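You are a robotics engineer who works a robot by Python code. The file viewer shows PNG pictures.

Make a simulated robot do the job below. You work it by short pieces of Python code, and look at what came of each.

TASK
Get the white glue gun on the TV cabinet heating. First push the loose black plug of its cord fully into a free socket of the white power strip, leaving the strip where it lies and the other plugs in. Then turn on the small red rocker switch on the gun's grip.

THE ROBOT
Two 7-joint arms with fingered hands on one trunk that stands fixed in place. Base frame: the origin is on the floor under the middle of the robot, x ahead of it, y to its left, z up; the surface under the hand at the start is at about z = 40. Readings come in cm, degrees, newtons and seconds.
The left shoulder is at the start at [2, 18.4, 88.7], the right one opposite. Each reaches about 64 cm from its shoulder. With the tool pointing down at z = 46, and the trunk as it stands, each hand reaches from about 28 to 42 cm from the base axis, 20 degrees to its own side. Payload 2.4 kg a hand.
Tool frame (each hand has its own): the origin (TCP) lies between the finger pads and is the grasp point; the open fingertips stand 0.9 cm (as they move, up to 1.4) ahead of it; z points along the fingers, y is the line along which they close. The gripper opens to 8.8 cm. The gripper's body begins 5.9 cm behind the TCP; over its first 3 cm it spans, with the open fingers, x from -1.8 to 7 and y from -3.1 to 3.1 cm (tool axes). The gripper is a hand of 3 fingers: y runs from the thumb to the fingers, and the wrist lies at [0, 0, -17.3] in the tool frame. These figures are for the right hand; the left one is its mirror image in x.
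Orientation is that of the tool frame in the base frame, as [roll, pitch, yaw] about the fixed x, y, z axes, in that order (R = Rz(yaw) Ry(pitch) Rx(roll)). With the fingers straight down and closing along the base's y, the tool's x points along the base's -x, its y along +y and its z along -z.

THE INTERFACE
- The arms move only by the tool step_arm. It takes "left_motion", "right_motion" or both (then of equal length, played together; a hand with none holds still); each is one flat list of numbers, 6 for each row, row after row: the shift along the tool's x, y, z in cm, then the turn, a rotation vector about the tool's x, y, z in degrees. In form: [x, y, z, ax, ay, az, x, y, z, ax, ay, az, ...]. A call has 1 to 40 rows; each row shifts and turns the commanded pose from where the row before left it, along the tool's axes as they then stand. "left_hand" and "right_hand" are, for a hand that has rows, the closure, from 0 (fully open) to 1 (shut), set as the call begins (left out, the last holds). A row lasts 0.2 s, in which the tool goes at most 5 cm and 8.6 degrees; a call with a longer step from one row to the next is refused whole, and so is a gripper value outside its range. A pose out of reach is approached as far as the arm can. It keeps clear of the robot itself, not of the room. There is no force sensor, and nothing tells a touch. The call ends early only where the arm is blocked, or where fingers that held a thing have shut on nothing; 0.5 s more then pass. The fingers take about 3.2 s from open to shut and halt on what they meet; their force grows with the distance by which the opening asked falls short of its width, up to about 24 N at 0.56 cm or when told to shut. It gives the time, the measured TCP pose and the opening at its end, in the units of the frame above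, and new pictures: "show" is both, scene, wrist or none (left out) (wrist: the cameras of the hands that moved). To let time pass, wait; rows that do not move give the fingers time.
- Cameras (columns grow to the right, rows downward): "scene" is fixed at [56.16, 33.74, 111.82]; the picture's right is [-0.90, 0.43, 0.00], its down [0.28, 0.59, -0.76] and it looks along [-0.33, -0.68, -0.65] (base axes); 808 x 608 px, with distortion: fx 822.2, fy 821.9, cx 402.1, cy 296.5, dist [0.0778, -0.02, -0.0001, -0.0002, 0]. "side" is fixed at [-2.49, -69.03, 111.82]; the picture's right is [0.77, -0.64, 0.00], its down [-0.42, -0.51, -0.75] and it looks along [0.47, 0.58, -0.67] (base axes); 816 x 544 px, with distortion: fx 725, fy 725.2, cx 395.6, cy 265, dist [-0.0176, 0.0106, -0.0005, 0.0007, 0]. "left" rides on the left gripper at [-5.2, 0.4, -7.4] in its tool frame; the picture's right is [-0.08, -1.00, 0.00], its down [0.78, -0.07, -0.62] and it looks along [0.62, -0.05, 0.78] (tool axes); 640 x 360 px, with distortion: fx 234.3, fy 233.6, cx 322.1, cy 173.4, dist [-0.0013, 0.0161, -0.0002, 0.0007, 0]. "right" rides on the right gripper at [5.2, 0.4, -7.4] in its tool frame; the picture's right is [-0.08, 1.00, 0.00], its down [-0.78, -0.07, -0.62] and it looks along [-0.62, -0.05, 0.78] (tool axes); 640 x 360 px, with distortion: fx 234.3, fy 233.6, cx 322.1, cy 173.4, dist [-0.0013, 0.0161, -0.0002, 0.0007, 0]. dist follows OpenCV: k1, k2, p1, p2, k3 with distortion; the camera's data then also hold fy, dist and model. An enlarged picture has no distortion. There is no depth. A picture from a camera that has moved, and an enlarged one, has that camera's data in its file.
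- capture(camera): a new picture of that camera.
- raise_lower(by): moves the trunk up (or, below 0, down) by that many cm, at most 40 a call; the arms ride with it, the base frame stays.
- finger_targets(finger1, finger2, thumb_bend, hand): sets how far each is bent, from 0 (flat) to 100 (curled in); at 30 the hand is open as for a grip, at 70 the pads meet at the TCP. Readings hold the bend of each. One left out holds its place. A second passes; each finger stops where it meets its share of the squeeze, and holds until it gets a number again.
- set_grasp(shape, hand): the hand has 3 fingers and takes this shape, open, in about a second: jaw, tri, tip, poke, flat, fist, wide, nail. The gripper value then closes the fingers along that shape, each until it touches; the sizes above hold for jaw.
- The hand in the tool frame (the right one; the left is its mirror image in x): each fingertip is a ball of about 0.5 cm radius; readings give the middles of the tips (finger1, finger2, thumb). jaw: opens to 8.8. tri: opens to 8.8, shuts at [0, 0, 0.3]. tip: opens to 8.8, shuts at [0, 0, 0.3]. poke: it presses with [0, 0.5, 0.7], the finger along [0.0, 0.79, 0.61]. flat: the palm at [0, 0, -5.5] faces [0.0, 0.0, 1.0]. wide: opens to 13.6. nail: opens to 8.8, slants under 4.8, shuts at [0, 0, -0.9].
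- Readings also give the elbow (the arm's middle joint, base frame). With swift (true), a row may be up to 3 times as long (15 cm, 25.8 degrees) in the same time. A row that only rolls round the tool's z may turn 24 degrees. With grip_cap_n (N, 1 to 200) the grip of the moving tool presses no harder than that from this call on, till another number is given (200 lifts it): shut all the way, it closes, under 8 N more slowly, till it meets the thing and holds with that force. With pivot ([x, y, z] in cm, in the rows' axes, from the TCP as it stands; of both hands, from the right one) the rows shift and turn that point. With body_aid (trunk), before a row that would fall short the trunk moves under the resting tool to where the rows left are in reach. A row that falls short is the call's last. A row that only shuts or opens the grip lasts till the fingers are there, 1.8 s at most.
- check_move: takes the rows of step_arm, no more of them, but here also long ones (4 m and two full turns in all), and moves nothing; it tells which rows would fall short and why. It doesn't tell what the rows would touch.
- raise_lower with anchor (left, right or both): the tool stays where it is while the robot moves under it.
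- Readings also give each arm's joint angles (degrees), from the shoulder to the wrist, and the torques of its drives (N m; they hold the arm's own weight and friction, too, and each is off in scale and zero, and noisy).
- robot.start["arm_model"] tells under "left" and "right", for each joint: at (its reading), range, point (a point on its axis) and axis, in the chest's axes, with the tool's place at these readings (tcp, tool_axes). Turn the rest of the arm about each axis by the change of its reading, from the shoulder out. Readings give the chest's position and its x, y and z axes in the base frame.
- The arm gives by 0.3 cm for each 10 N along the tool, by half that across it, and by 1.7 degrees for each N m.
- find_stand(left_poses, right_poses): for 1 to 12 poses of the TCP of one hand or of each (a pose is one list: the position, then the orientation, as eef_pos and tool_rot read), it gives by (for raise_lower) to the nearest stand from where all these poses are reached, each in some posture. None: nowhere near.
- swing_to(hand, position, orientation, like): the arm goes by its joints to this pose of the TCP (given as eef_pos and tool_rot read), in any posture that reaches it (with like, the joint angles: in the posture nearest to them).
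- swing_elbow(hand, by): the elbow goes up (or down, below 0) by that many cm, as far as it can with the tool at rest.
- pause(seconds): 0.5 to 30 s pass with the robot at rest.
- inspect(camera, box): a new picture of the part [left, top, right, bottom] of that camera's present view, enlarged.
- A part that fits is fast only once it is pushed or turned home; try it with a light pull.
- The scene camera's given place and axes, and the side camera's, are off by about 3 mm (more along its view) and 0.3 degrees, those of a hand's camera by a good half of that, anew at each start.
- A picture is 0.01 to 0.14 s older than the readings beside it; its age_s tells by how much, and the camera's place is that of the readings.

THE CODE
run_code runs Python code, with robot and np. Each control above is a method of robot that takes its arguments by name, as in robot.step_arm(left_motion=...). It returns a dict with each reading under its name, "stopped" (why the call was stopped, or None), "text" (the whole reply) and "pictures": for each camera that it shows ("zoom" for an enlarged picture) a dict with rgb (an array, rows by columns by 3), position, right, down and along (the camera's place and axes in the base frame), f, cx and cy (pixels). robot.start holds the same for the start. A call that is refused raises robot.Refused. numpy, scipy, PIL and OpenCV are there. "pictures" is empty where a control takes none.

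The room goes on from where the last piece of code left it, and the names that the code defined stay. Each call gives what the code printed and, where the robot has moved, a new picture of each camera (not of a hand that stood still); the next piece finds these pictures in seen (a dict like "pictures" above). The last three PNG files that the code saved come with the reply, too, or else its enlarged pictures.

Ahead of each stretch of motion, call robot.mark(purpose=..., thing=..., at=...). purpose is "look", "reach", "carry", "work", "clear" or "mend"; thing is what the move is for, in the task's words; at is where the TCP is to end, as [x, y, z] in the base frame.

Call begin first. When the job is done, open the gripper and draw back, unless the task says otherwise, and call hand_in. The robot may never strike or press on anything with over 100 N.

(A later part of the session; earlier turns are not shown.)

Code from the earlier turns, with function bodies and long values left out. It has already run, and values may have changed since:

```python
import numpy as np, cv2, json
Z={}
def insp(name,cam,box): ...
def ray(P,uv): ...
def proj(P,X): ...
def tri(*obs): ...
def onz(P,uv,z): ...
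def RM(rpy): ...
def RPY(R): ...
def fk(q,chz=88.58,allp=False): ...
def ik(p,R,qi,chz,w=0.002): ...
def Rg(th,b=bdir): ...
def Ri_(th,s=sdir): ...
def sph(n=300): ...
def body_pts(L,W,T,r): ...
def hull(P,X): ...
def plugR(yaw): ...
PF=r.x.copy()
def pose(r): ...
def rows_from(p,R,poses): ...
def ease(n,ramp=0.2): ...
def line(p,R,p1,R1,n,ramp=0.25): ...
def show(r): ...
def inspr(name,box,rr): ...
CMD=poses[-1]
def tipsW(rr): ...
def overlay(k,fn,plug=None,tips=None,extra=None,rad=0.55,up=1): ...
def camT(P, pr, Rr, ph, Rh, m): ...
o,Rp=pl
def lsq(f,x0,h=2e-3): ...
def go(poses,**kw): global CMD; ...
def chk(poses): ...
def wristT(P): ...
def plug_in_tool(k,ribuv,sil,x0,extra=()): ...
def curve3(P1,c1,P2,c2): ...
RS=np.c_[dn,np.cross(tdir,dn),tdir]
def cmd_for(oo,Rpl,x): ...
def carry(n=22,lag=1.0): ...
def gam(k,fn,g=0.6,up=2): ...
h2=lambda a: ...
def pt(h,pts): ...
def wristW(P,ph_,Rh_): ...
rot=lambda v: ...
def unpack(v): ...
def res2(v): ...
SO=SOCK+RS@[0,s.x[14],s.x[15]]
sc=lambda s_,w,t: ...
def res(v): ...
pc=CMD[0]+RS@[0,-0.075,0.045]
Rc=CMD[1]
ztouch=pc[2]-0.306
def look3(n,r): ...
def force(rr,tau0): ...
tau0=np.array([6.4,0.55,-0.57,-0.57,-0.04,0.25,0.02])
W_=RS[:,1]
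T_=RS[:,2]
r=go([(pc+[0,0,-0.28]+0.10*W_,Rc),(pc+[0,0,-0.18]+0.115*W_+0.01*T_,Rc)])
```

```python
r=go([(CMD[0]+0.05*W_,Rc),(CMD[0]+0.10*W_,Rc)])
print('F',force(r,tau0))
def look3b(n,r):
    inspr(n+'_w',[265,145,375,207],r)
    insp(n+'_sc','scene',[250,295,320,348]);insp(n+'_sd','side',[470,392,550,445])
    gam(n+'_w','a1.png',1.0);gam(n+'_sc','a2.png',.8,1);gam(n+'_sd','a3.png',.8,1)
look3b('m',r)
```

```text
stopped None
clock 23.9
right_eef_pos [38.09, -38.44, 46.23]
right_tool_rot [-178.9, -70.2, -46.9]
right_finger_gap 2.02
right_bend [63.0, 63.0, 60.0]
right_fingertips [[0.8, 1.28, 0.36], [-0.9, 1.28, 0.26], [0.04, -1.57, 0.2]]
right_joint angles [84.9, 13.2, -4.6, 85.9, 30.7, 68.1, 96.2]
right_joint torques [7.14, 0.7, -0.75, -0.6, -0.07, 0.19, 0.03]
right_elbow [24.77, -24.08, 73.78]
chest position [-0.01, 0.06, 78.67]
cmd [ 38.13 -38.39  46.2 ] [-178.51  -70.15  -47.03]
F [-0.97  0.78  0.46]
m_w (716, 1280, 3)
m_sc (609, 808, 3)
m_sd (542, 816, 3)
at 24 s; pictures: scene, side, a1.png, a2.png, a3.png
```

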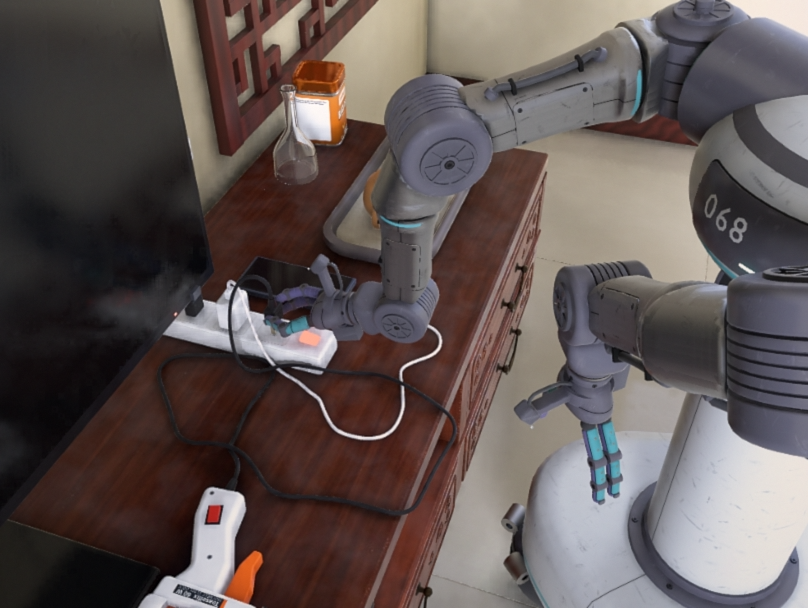

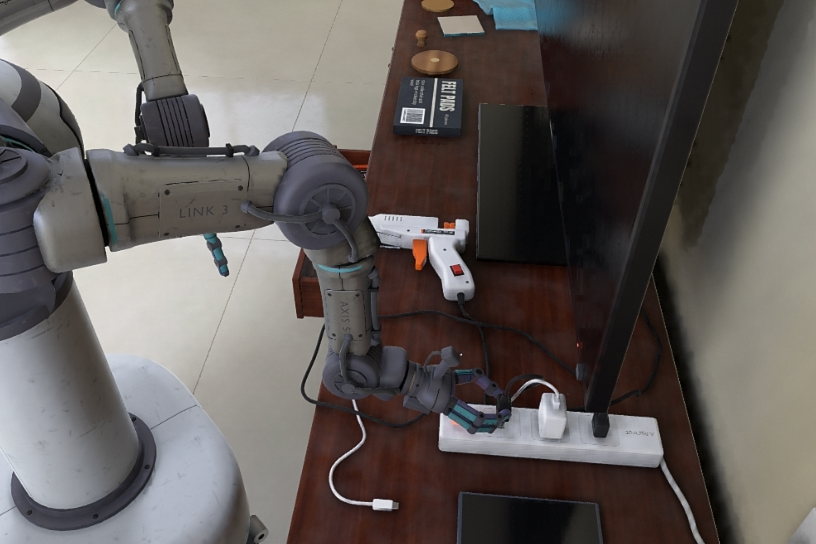

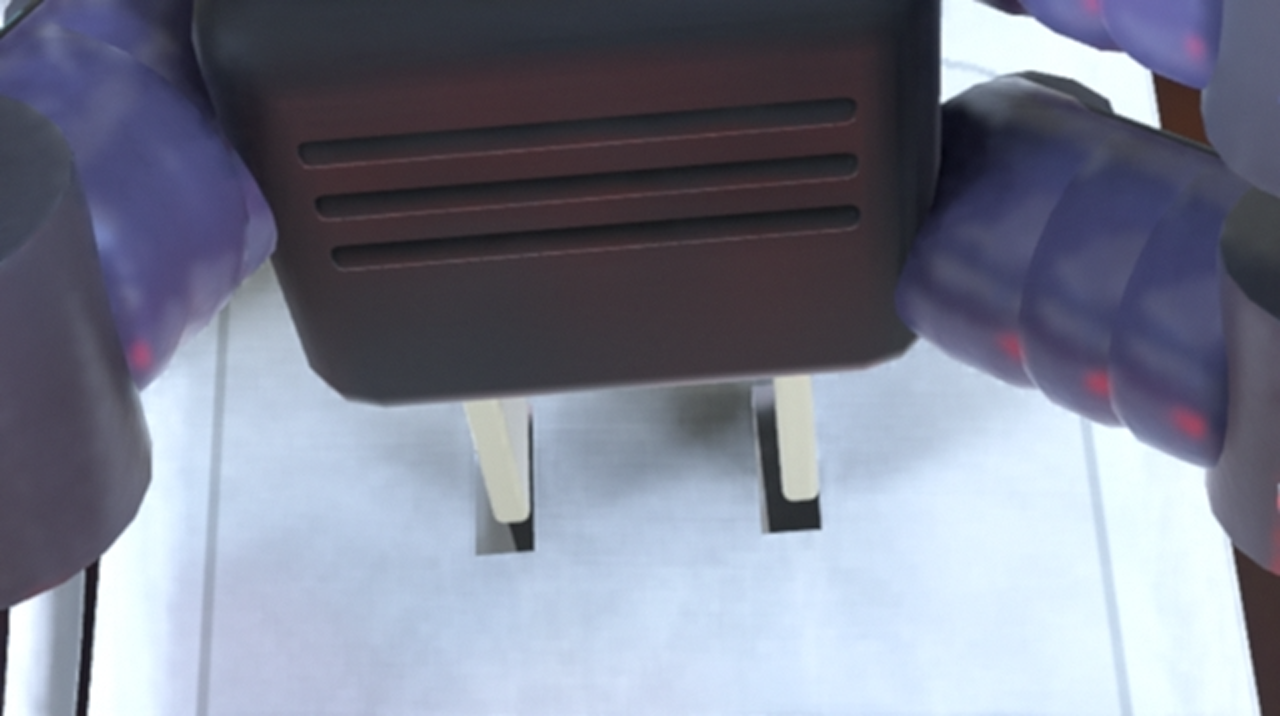

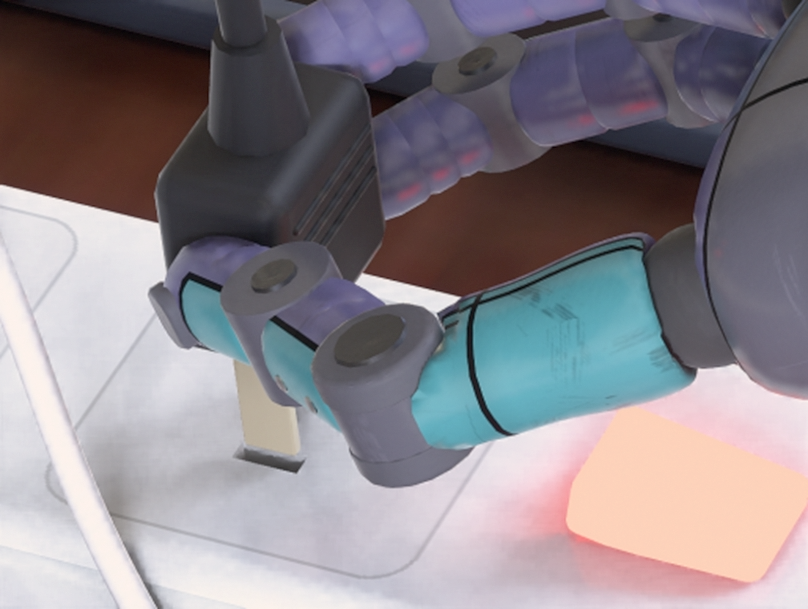

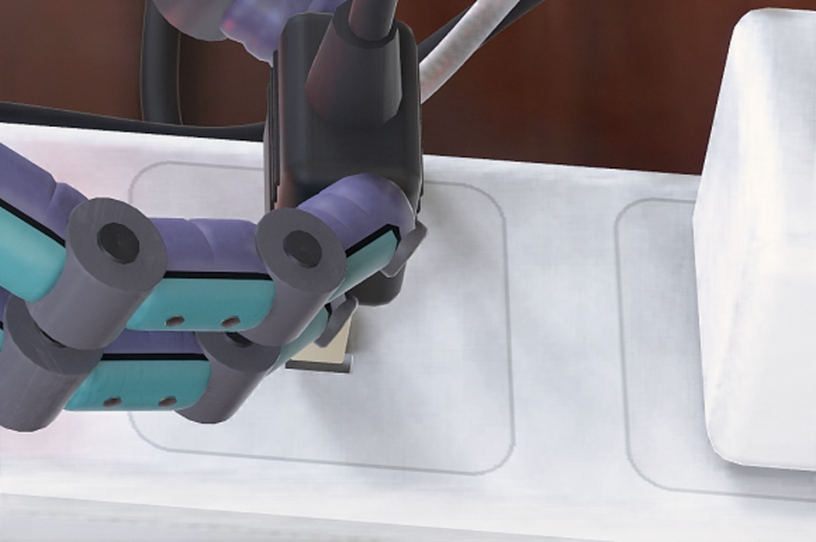

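```python
pc=CMD[0]-0.01*W_
robot.mark(purpose='work',thing='black plug into the free socket of the power strip',at=[float(pc[0]),float(pc[1]),float(ztouch-1.6)])
r=go([(pc+[0,0,-z],Rc) for z in(0.12,0.27,0.45)])
print('F',force(r,tau0))
look3b('n',r)
```

```text
stopped None
clock 24.9
right_eef_pos [38.06, -38.5, 45.94]
right_tool_rot [-178.6, -70.7, -47.0]
right_finger_gap 2.01
right_bend [63.0, 64.0, 60.0]
right_fingertips [[0.82, 1.32, 0.32], [-0.83, 1.35, 0.17], [0.04, -1.57, 0.2]]
right_joint angles [83.9, 13.3, -4.5, 84.6, 30.6, 68.0, 96.2]
right_joint torques [3.75, 0.63, 0.3, 0.65, -0.04, -1.13, 0.02]
right_elbow [24.72, -24.19, 73.85]
chest position [-0.04, 0.1, 78.68]
cmd [ 38.13 -38.39  45.75] [-178.51  -70.15  -47.03]
F [-0.29  0.84  8.49]
n_w (716, 1280, 3)
n_sc (609, 808, 3)
n_sd (542, 816, 3)
at 25 s; pictures: scene, side, a1.png, a2.png, a3.png
```

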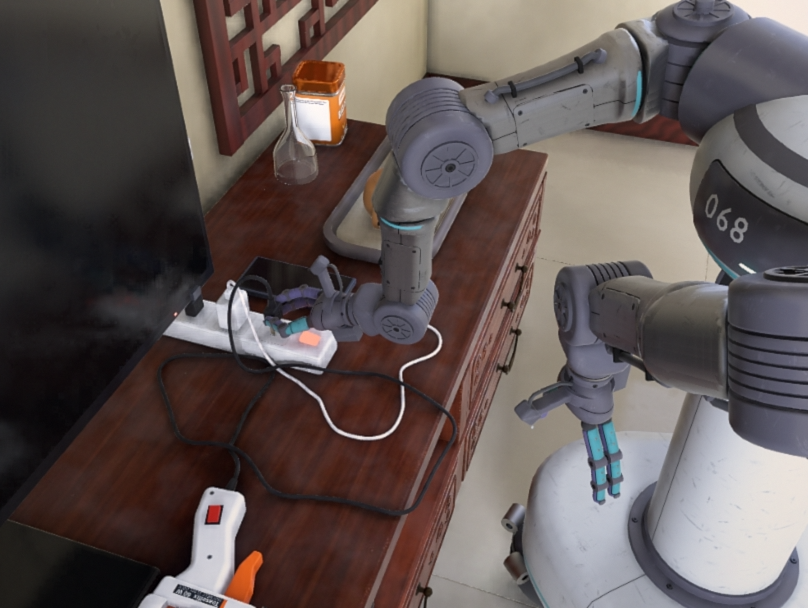

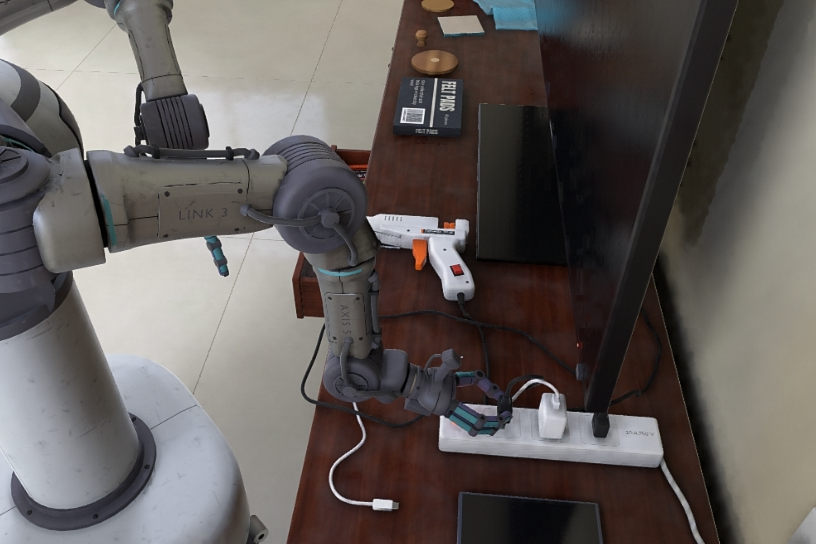

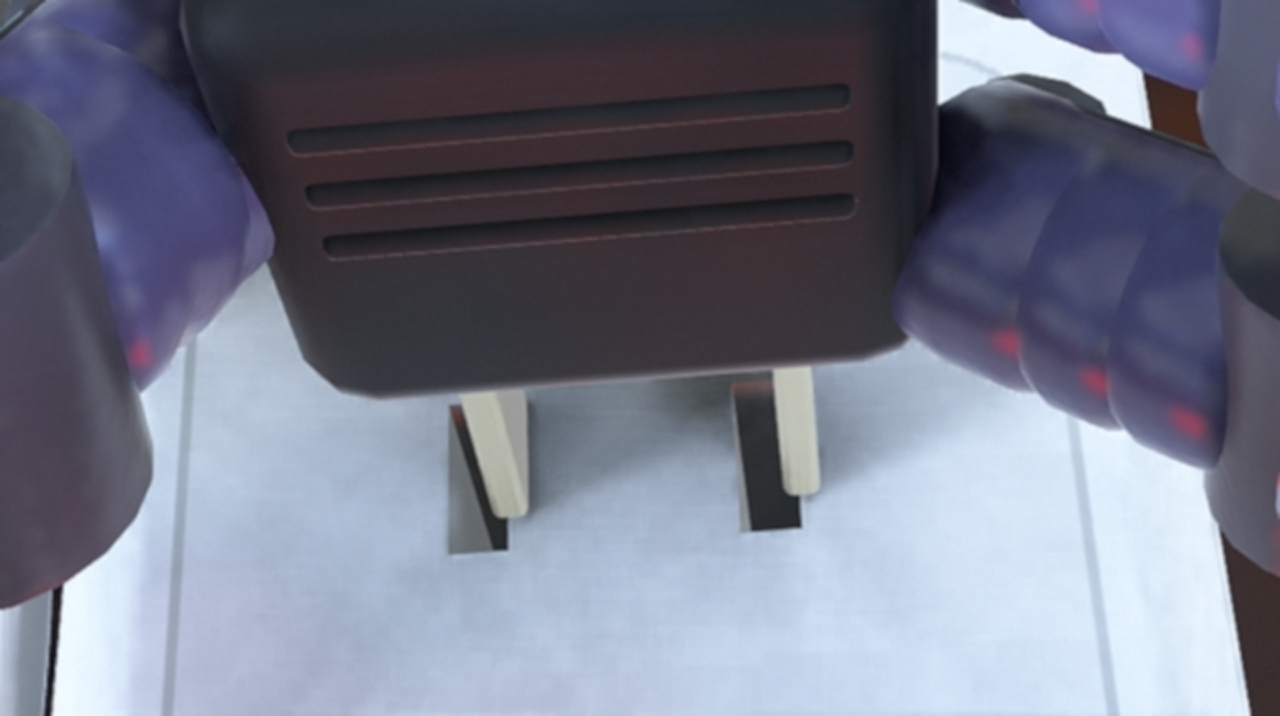

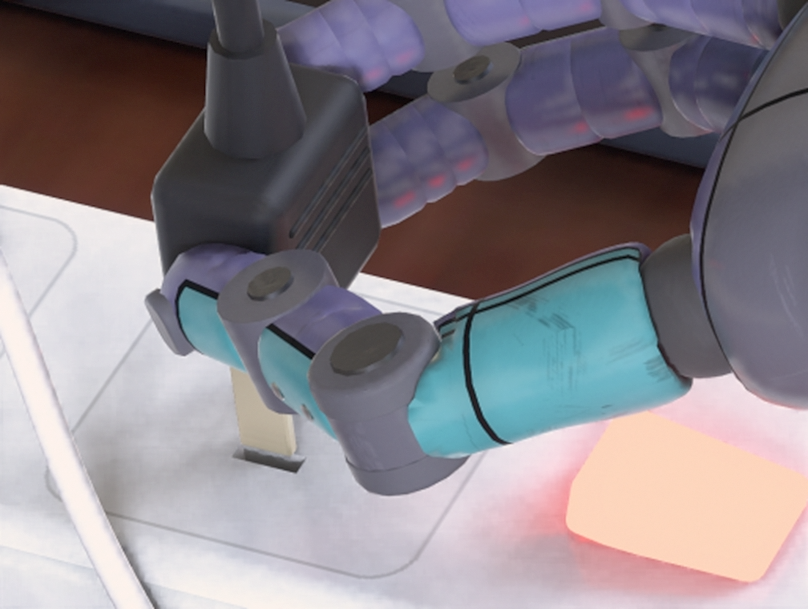

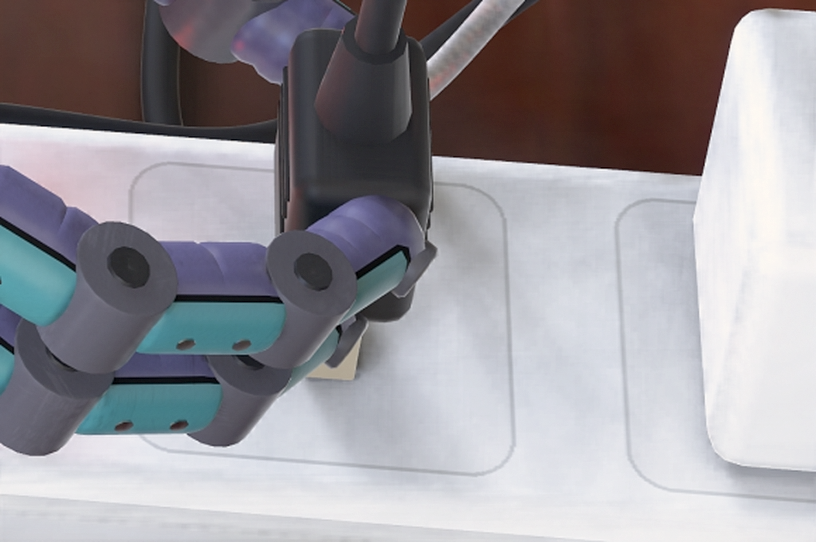

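```python
robot.mark(purpose='mend',thing='black plug into the free socket of the power strip',at=[float(pc[0]),float(pc[1]+0.2),float(ztouch-0.2)])
u=-0.14*W_+0.11*T_;u/=np.linalg.norm(u)
b=CMD[0].copy()
def at(dxy,z): 
    q=b+dxy;q[2]=z;return (q,Rc)
r=go([at(0.04*u,45.92),at(0.09*u,45.96),at(0.14*u,45.96),at(0.19*u,45.96),at(0.23*u,45.96),at(0.26*u,45.94)])
print('F',force(r,tau0))
look3b('o',r)
```

```text
stopped None
clock 26.4
right_eef_pos [38.05, -38.13, 45.9]
right_tool_rot [-178.8, -70.4, -46.8]
right_finger_gap 2.02
right_bend [63.0, 63.0, 60.0]
right_fingertips [[0.9, 1.29, 0.43], [-0.83, 1.35, 0.17], [0.04, -1.57, 0.2]]
right_joint angles [84.2, 12.9, -4.1, 85.3, 31.2, 68.4, 95.8]
right_joint torques [6.18, -0.84, 0.03, -0.57, -0.18, 0.13, 0.0]
right_elbow [24.47, -24.04, 74.05]
chest position [-0.01, 0.06, 78.67]
cmd [ 38.16 -38.13  45.94] [-178.51  -70.15  -47.03]
F [ 0.21 -2.24  0.14]
o_w (716, 1280, 3)
o_sc (609, 808, 3)
o_sd (542, 816, 3)
at 26 s; pictures: scene, right, side, a1.png, a2.png, a3.png
```

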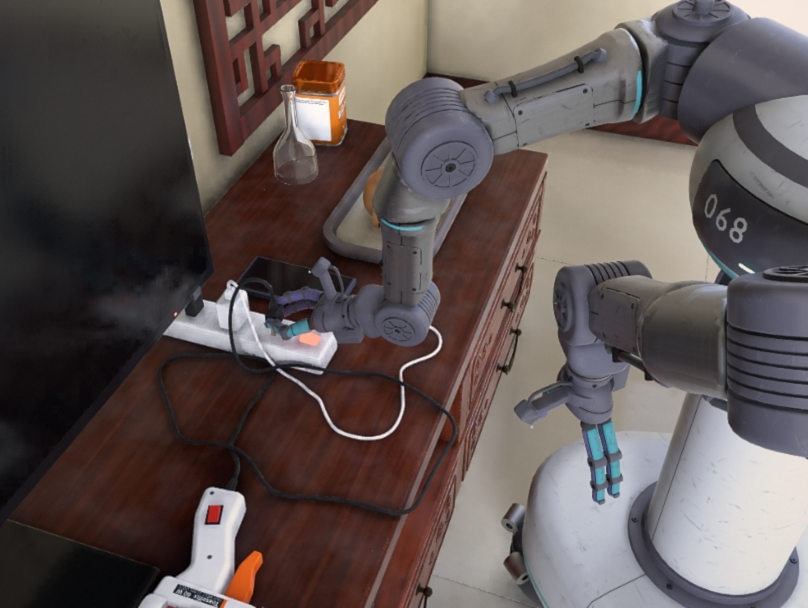

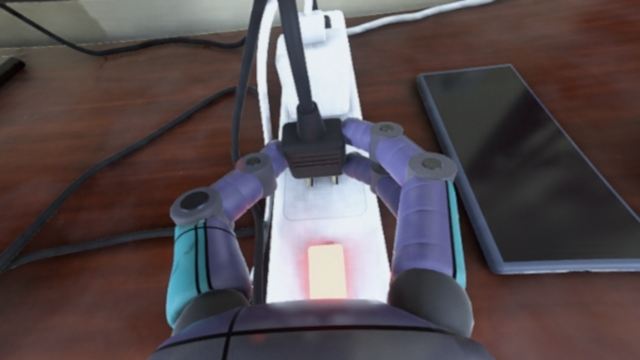

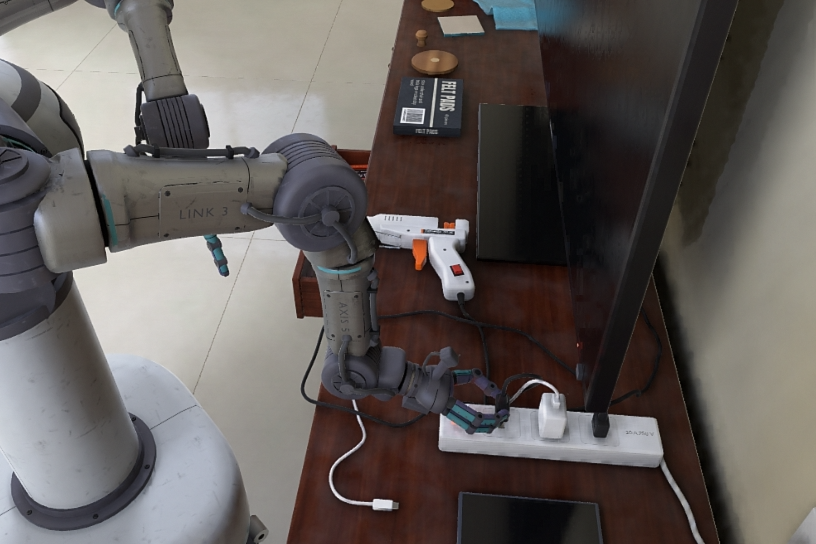

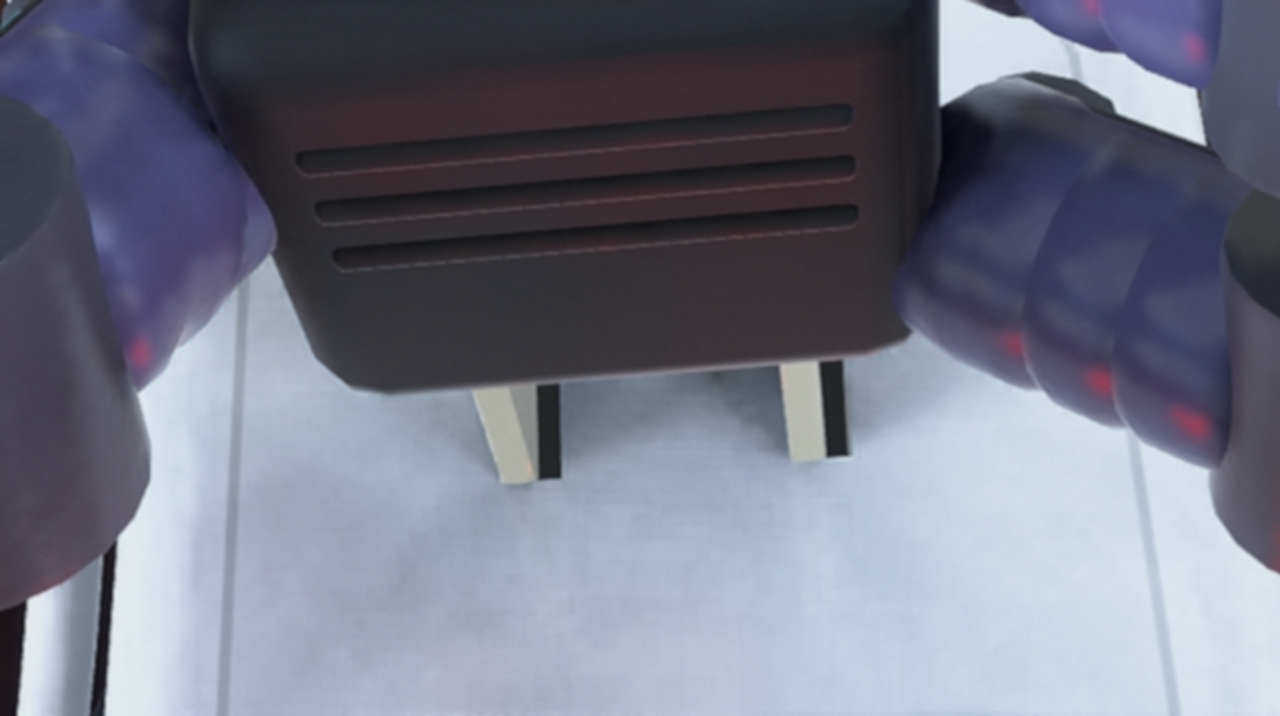

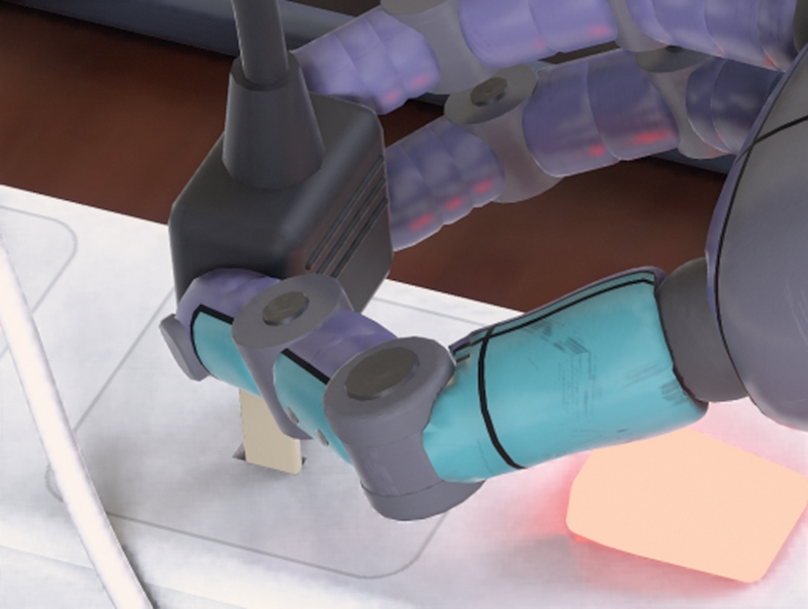

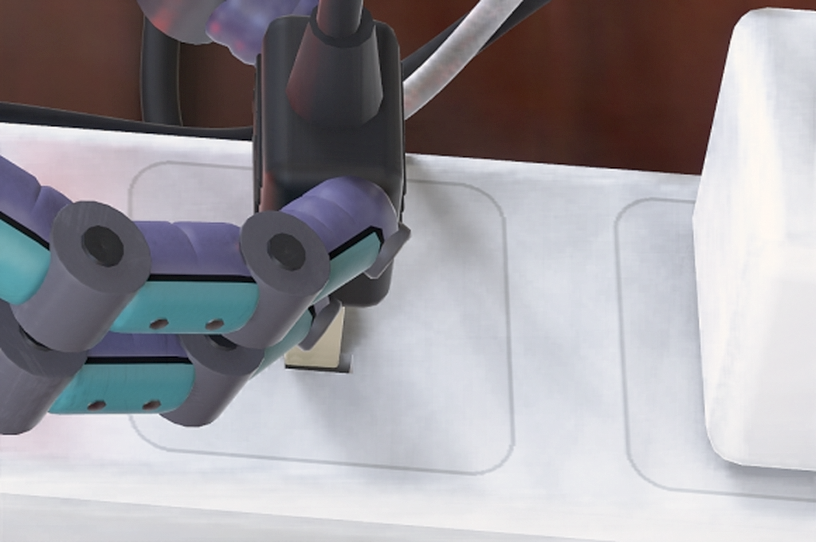

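```python
b=CMD[0].copy()
robot.mark(purpose='work',thing='black plug into the free socket of the power strip',at=[38.2,-38.3,float(ztouch-1.6)])
back=0.10*W_-0.15*T_
r=go([at(0.4*back,45.82),at(0.8*back,45.68),at(back,45.52),at(back,45.35),at(back,45.2)])
print('F',force(r,tau0))
look3('p',r)
```

```text
stopped None
clock 27.7
right_eef_pos [38.08, -38.42, 45.45]
right_tool_rot [-178.5, -70.5, -47.1]
right_finger_gap 2.02
right_bend [63.0, 64.0, 60.0]
right_fingertips [[0.9, 1.29, 0.43], [-0.83, 1.35, 0.17], [0.04, -1.57, 0.2]]
right_joint angles [83.0, 13.3, -4.1, 83.5, 30.8, 67.9, 95.9]
right_joint torques [4.85, 0.62, -0.16, 0.01, 0.02, -0.49, 0.0]
right_elbow [24.72, -24.03, 73.24]
chest position [-0.02, 0.09, 78.68]
cmd [ 38.2 -38.3  45.2] [-178.51  -70.15  -47.03]
F [-0.17  0.78  4.65]
p_w (716, 1280, 3)
p_sc (609, 808, 3)
p_sd (542, 816, 3)
at 28 s; pictures: scene, right, side, a1.png, a2.png, a3.png
```

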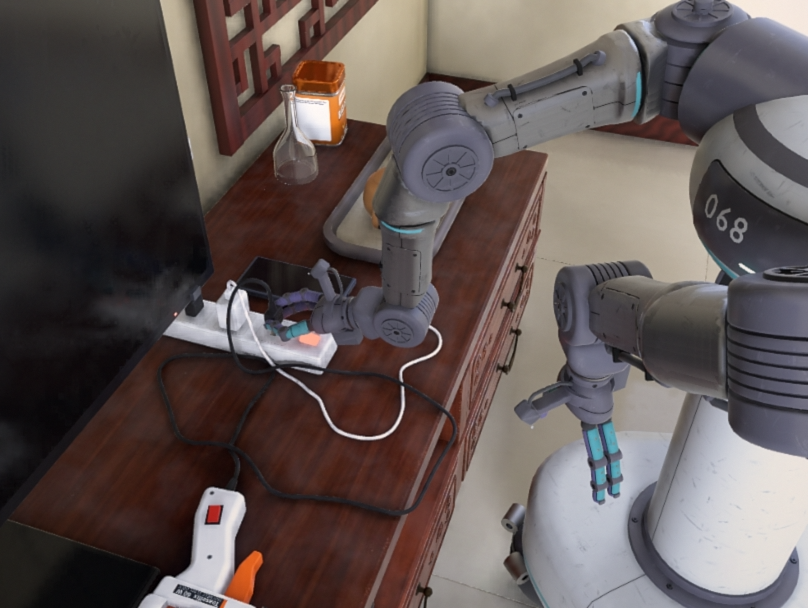

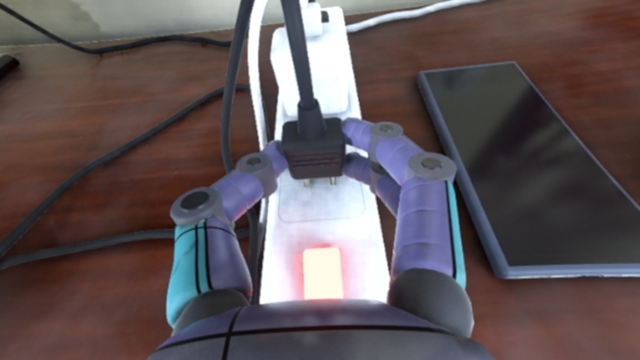

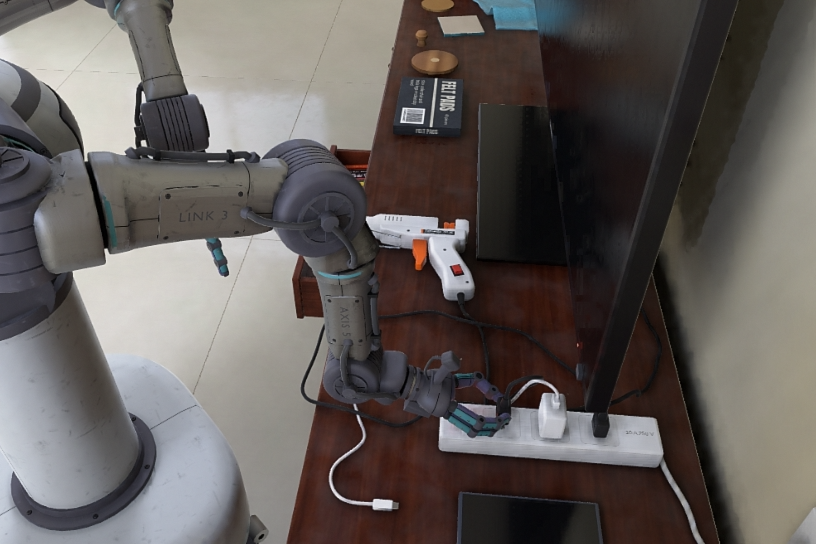

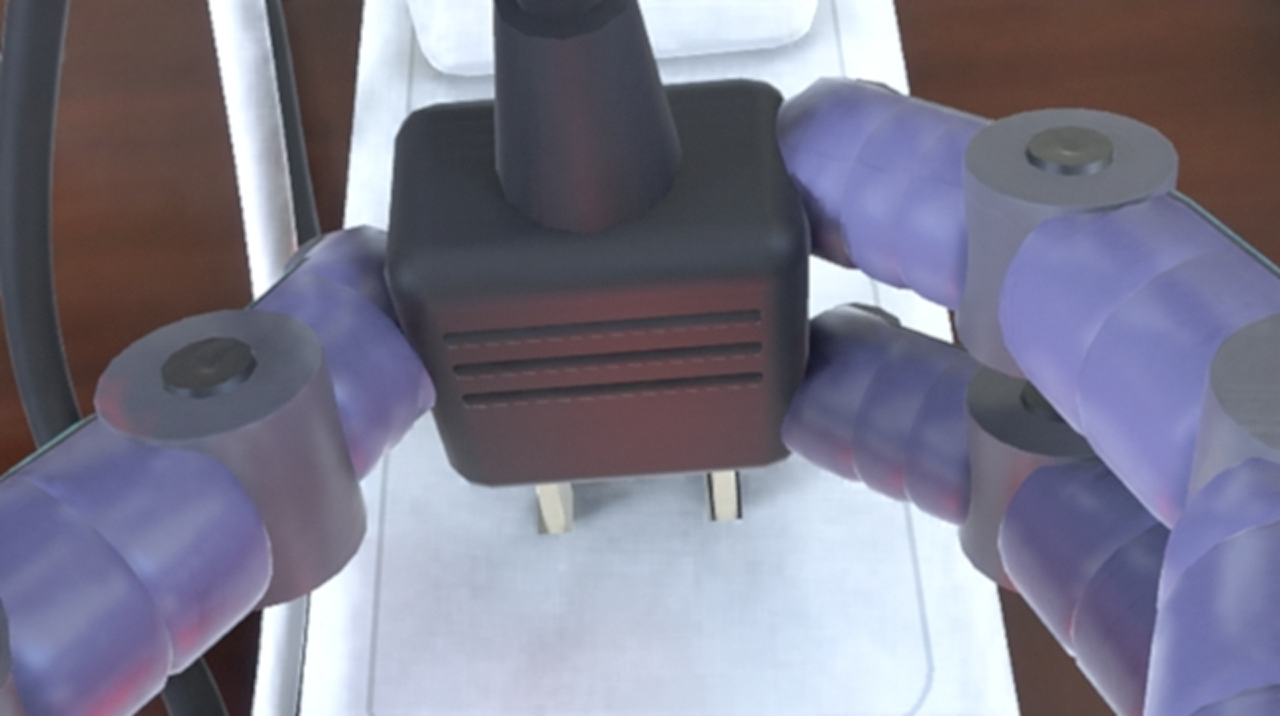

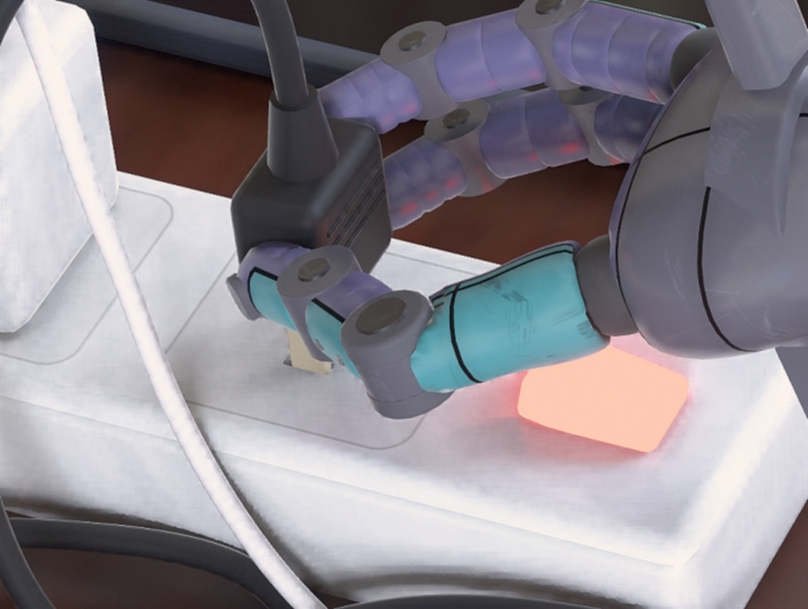

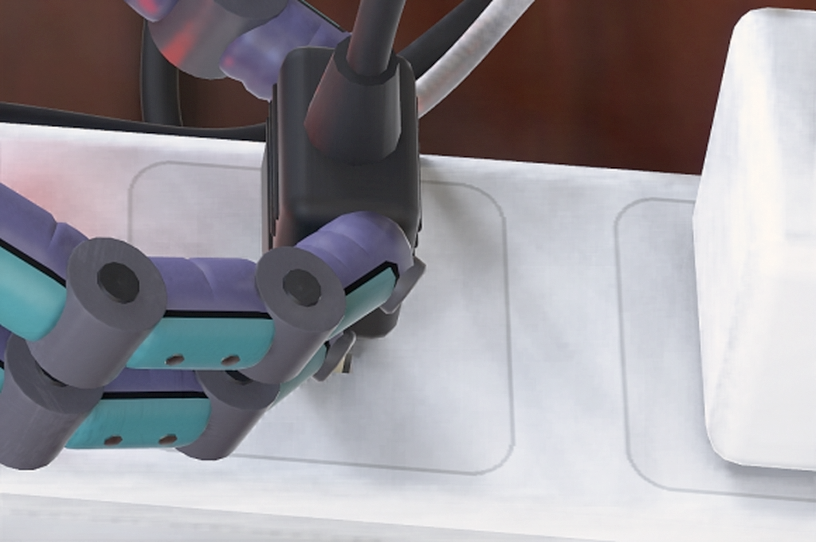

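```python
b=CMD[0].copy()
r=go([at(np.zeros(3),z) for z in(45.0,44.75,44.5,44.27,44.07,43.9)])
print('F',force(r,tau0))
look3('q',r)
```

```text
stopped None
clock 29.2
right_eef_pos [38.16, -38.27, 44.42]
right_tool_rot [-178.5, -71.1, -47.1]
right_finger_gap 2.02
right_bend [63.0, 64.0, 60.0]
right_fingertips [[0.82, 1.35, 0.29], [-0.83, 1.35, 0.17], [0.04, -1.57, 0.2]]
right_joint angles [79.7, 13.1, -3.3, 79.4, 31.6, 67.5, 95.2]
right_joint torques [1.47, -0.7, 1.31, 0.92, -0.34, -1.98, -0.03]
right_elbow [24.08, -24.05, 71.92]
chest position [0.04, 0.09, 78.51]
cmd [ 38.2 -38.3  43.9] [-178.51  -70.15  -47.03]
F [-1.81 -0.22 14.28]
q_w (716, 1280, 3)
q_sc (609, 808, 3)
q_sd (542, 816, 3)
at 29 s; pictures: scene, right, side, a1.png, a2.png, a3.png
```

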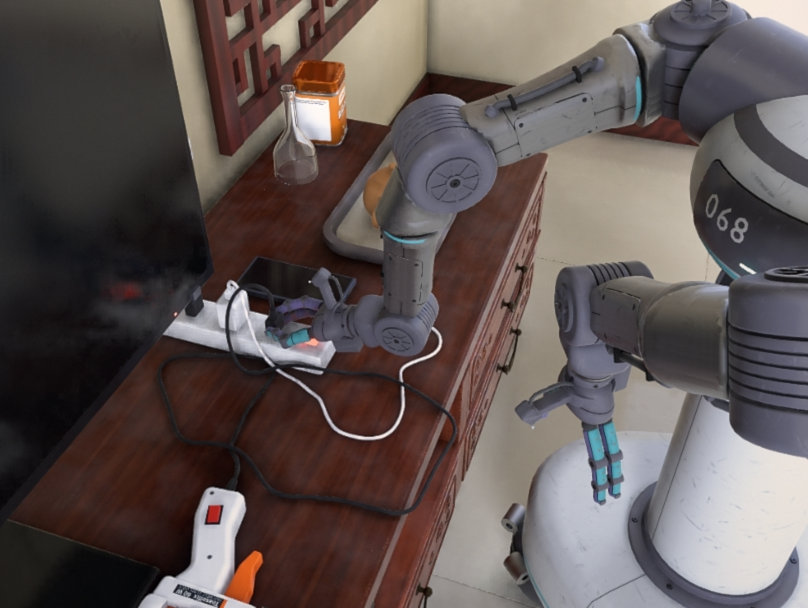

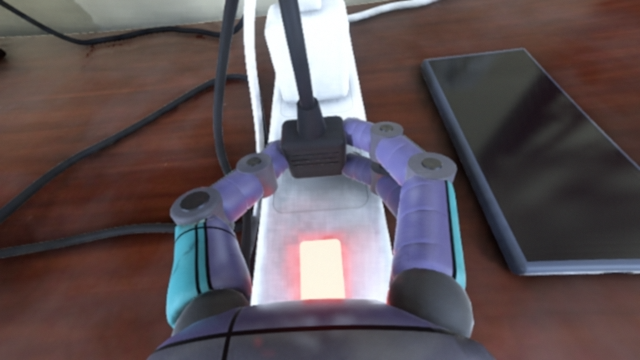

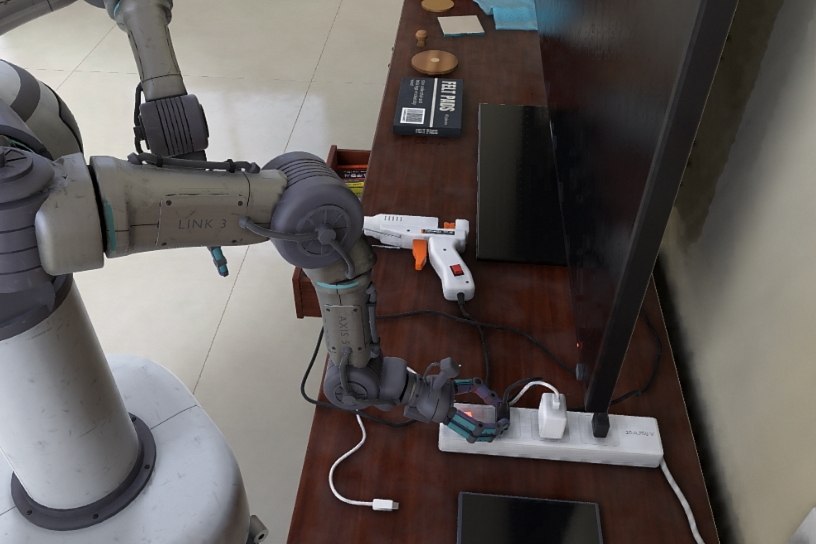

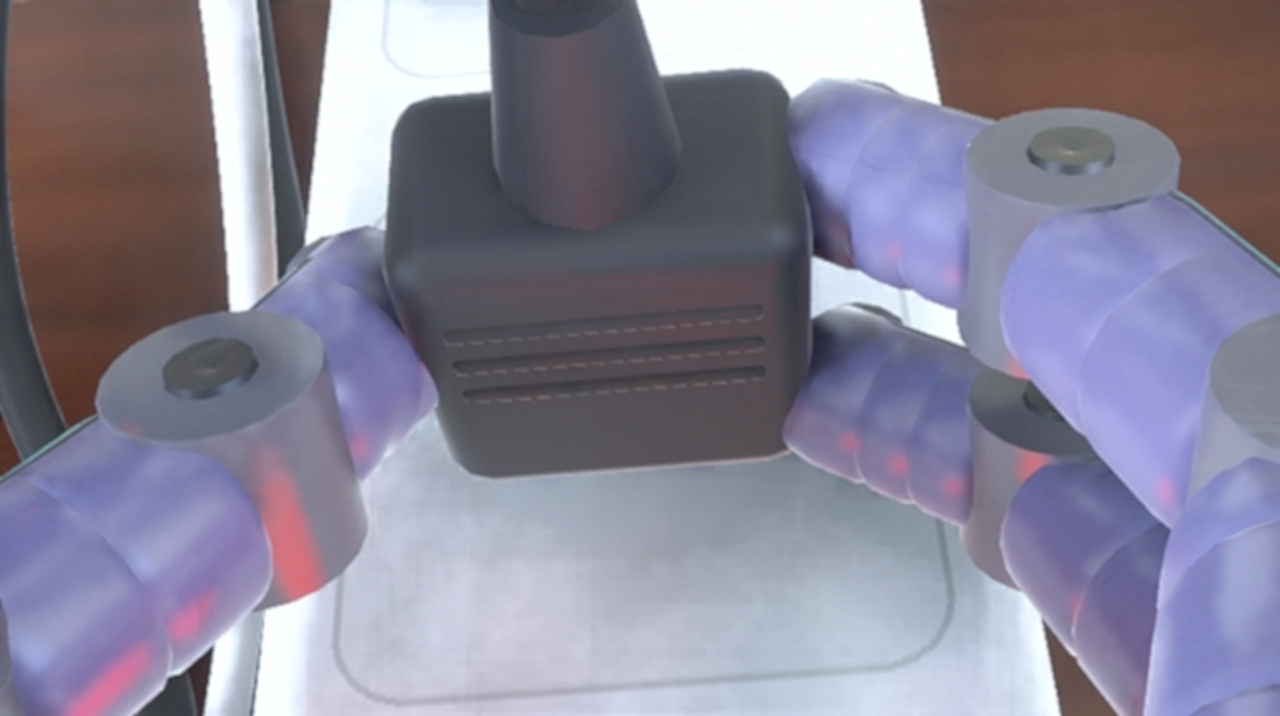

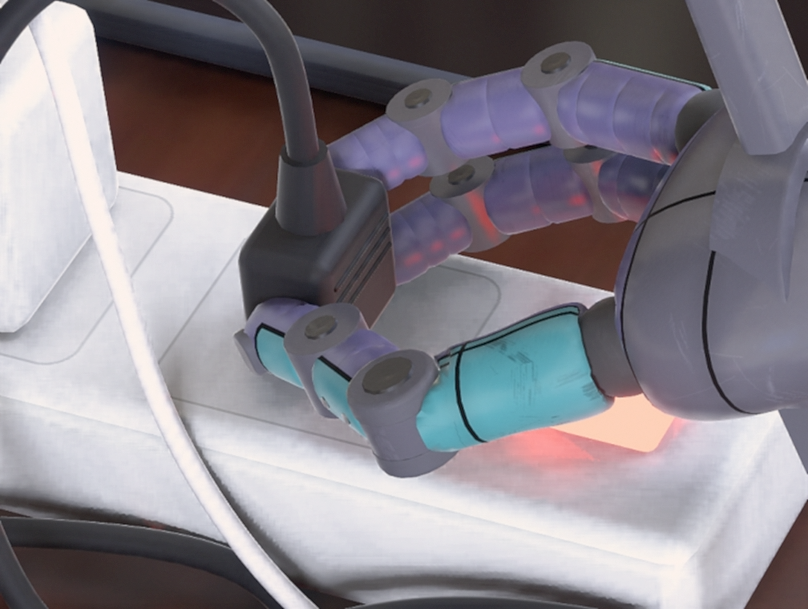

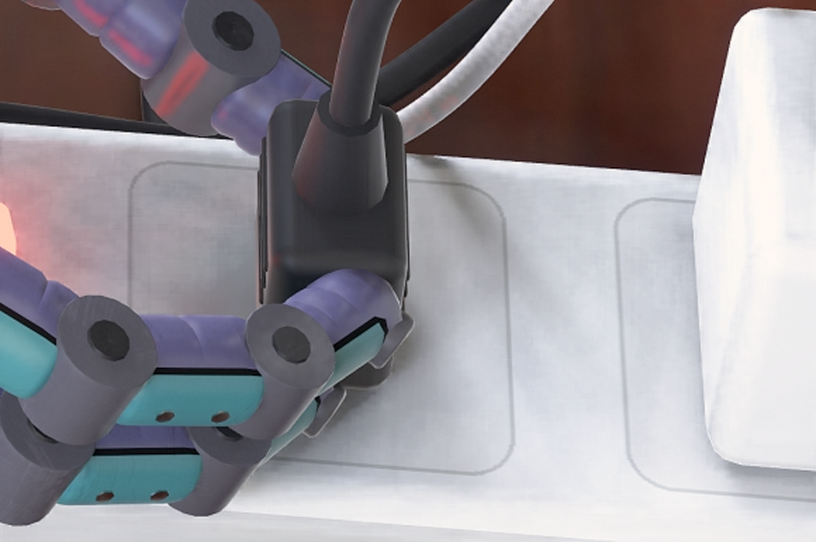

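```python
def match(k1,k2,c,hw=(45,35)):
    a=cv2.cvtColor(Z[k1]['rgb'],cv2.COLOR_RGB2GRAY).astype(np.float32);b_=cv2.cvtColor(Z[k2]['rgb'],cv2.COLOR_RGB2GRAY).astype(np.float32)
    t=a[c[1]-hw[1]:c[1]+hw[1],c[0]-hw[0]:c[0]+hw[0]];m=cv2.matchTemplate(b_,t,cv2.TM_CCOEFF_NORMED);_,v,_,l=cv2.minMaxLoc(m);return (l[0]+hw[0],l[1]+hw[1]),v
c1=(305,225);c2=(338,190)
m1=match('q_sc','k_sc',c1,(30,25));m2=match('q_sd','k_sd',c2,(55,40));print(m1,m2)
A=tri((Z['q_sc'],c1),(Z['q_sd'],c2))[0];B=tri((Z['k_sc'],m1[0]),(Z['k_sd'],m2[0]))[0];print('travel since touch',RS.T@(A-B))
print('relief top',RS.T@(tri((Z['q_sc'],(303,154)),(Z['q_sd'],(349,112)))[0]-SO),'on table',Rp.T@(np.array([37.02,-18.79,41.27])-PF[:3]))
overlay('q_sc','o1.png',(SO,RS));overlay('q_sd','o2.png',(SO,RS))
```

```text
((291, 153), 0.9686501622200012) ((354, 102), 0.954868733882904)
travel since touch [1.47 0.07 0.03]
relief top [-3.65 -0.01  0.02] on table [-3.59  0.01  0.02]
at 29 s; pictures: o1.png, o2.png
```

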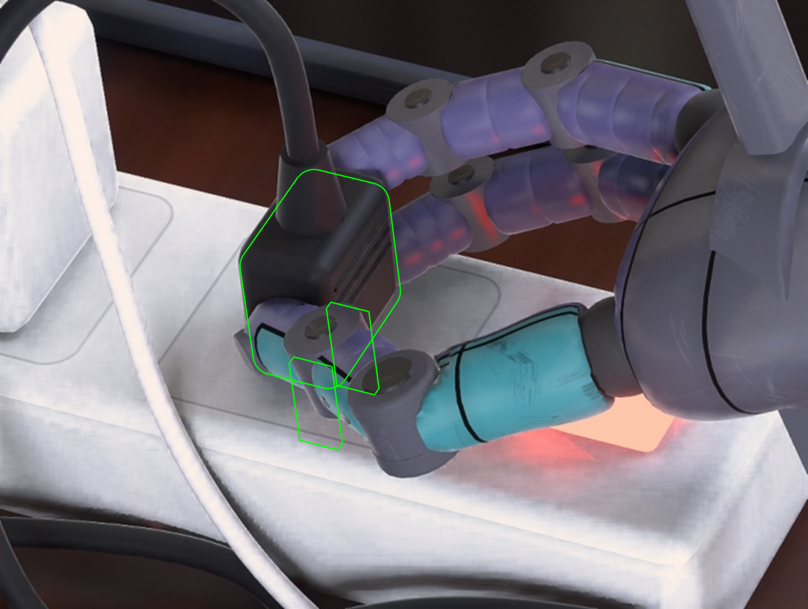

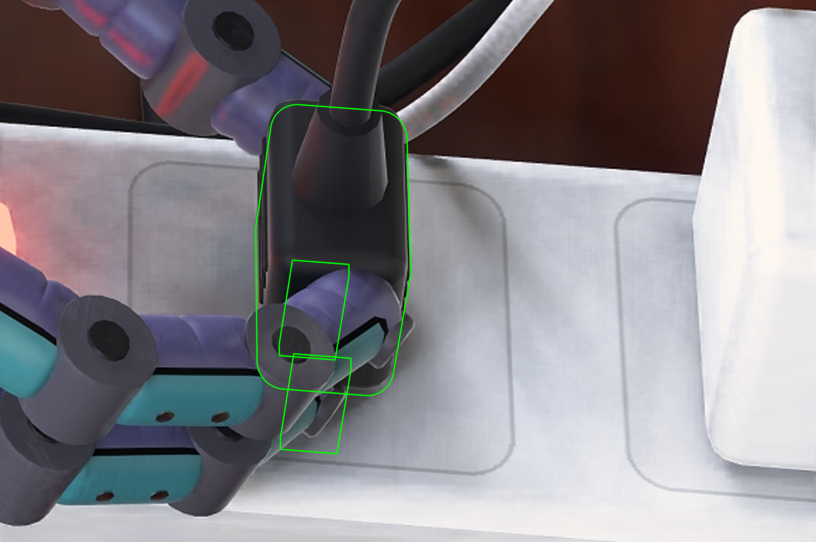

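```python
r=go([at(np.zeros(3),z) for z in(43.75,43.62,43.52)])
print('F',force(r,tau0))
look3('s',r)
def travel(n):
    m1=match('q_sc',n+'_sc',c1,(30,25));m2=match('q_sd',n+'_sd',c2,(55,40));print(m1,m2)
    print('travel since touch',RS.T@(tri((Z[n+'_sc'],m1[0]),(Z[n+'_sd'],m2[0]))[0]-B))
travel('s')
```

```text
stopped None
clock 30.1
right_eef_pos [38.12, -38.21, 44.22]
right_tool_rot [-178.5, -71.2, -47.0]
right_finger_gap 2.05
right_bend [63.0, 63.0, 60.0]
right_fingertips [[0.75, 1.31, 0.41], [-0.79, 1.43, 0.21], [0.04, -1.57, 0.2]]
right_joint angles [79.1, 13.0, -3.1, 78.6, 31.7, 67.5, 95.0]
right_joint torques [-1.32, -0.54, 2.91, 2.79, -0.54, -3.51, 0.16]
right_elbow [24.4, -24.13, 71.93]
chest position [0.01, 0.13, 78.52]
cmd [ 38.2  -38.3   43.52] [-178.51  -70.15  -47.03]
F [-1.34 -1.2  23.17]
s_w (716, 1280, 3)
s_sc (609, 808, 3)
s_sd (542, 816, 3)
((308, 230), 0.9777032136917114) ((334, 197), 0.9792411923408508)
travel since touch [1.57 0.09 0.06]
at 30 s; pictures: scene, side, a1.png, a2.png, a3.png
```

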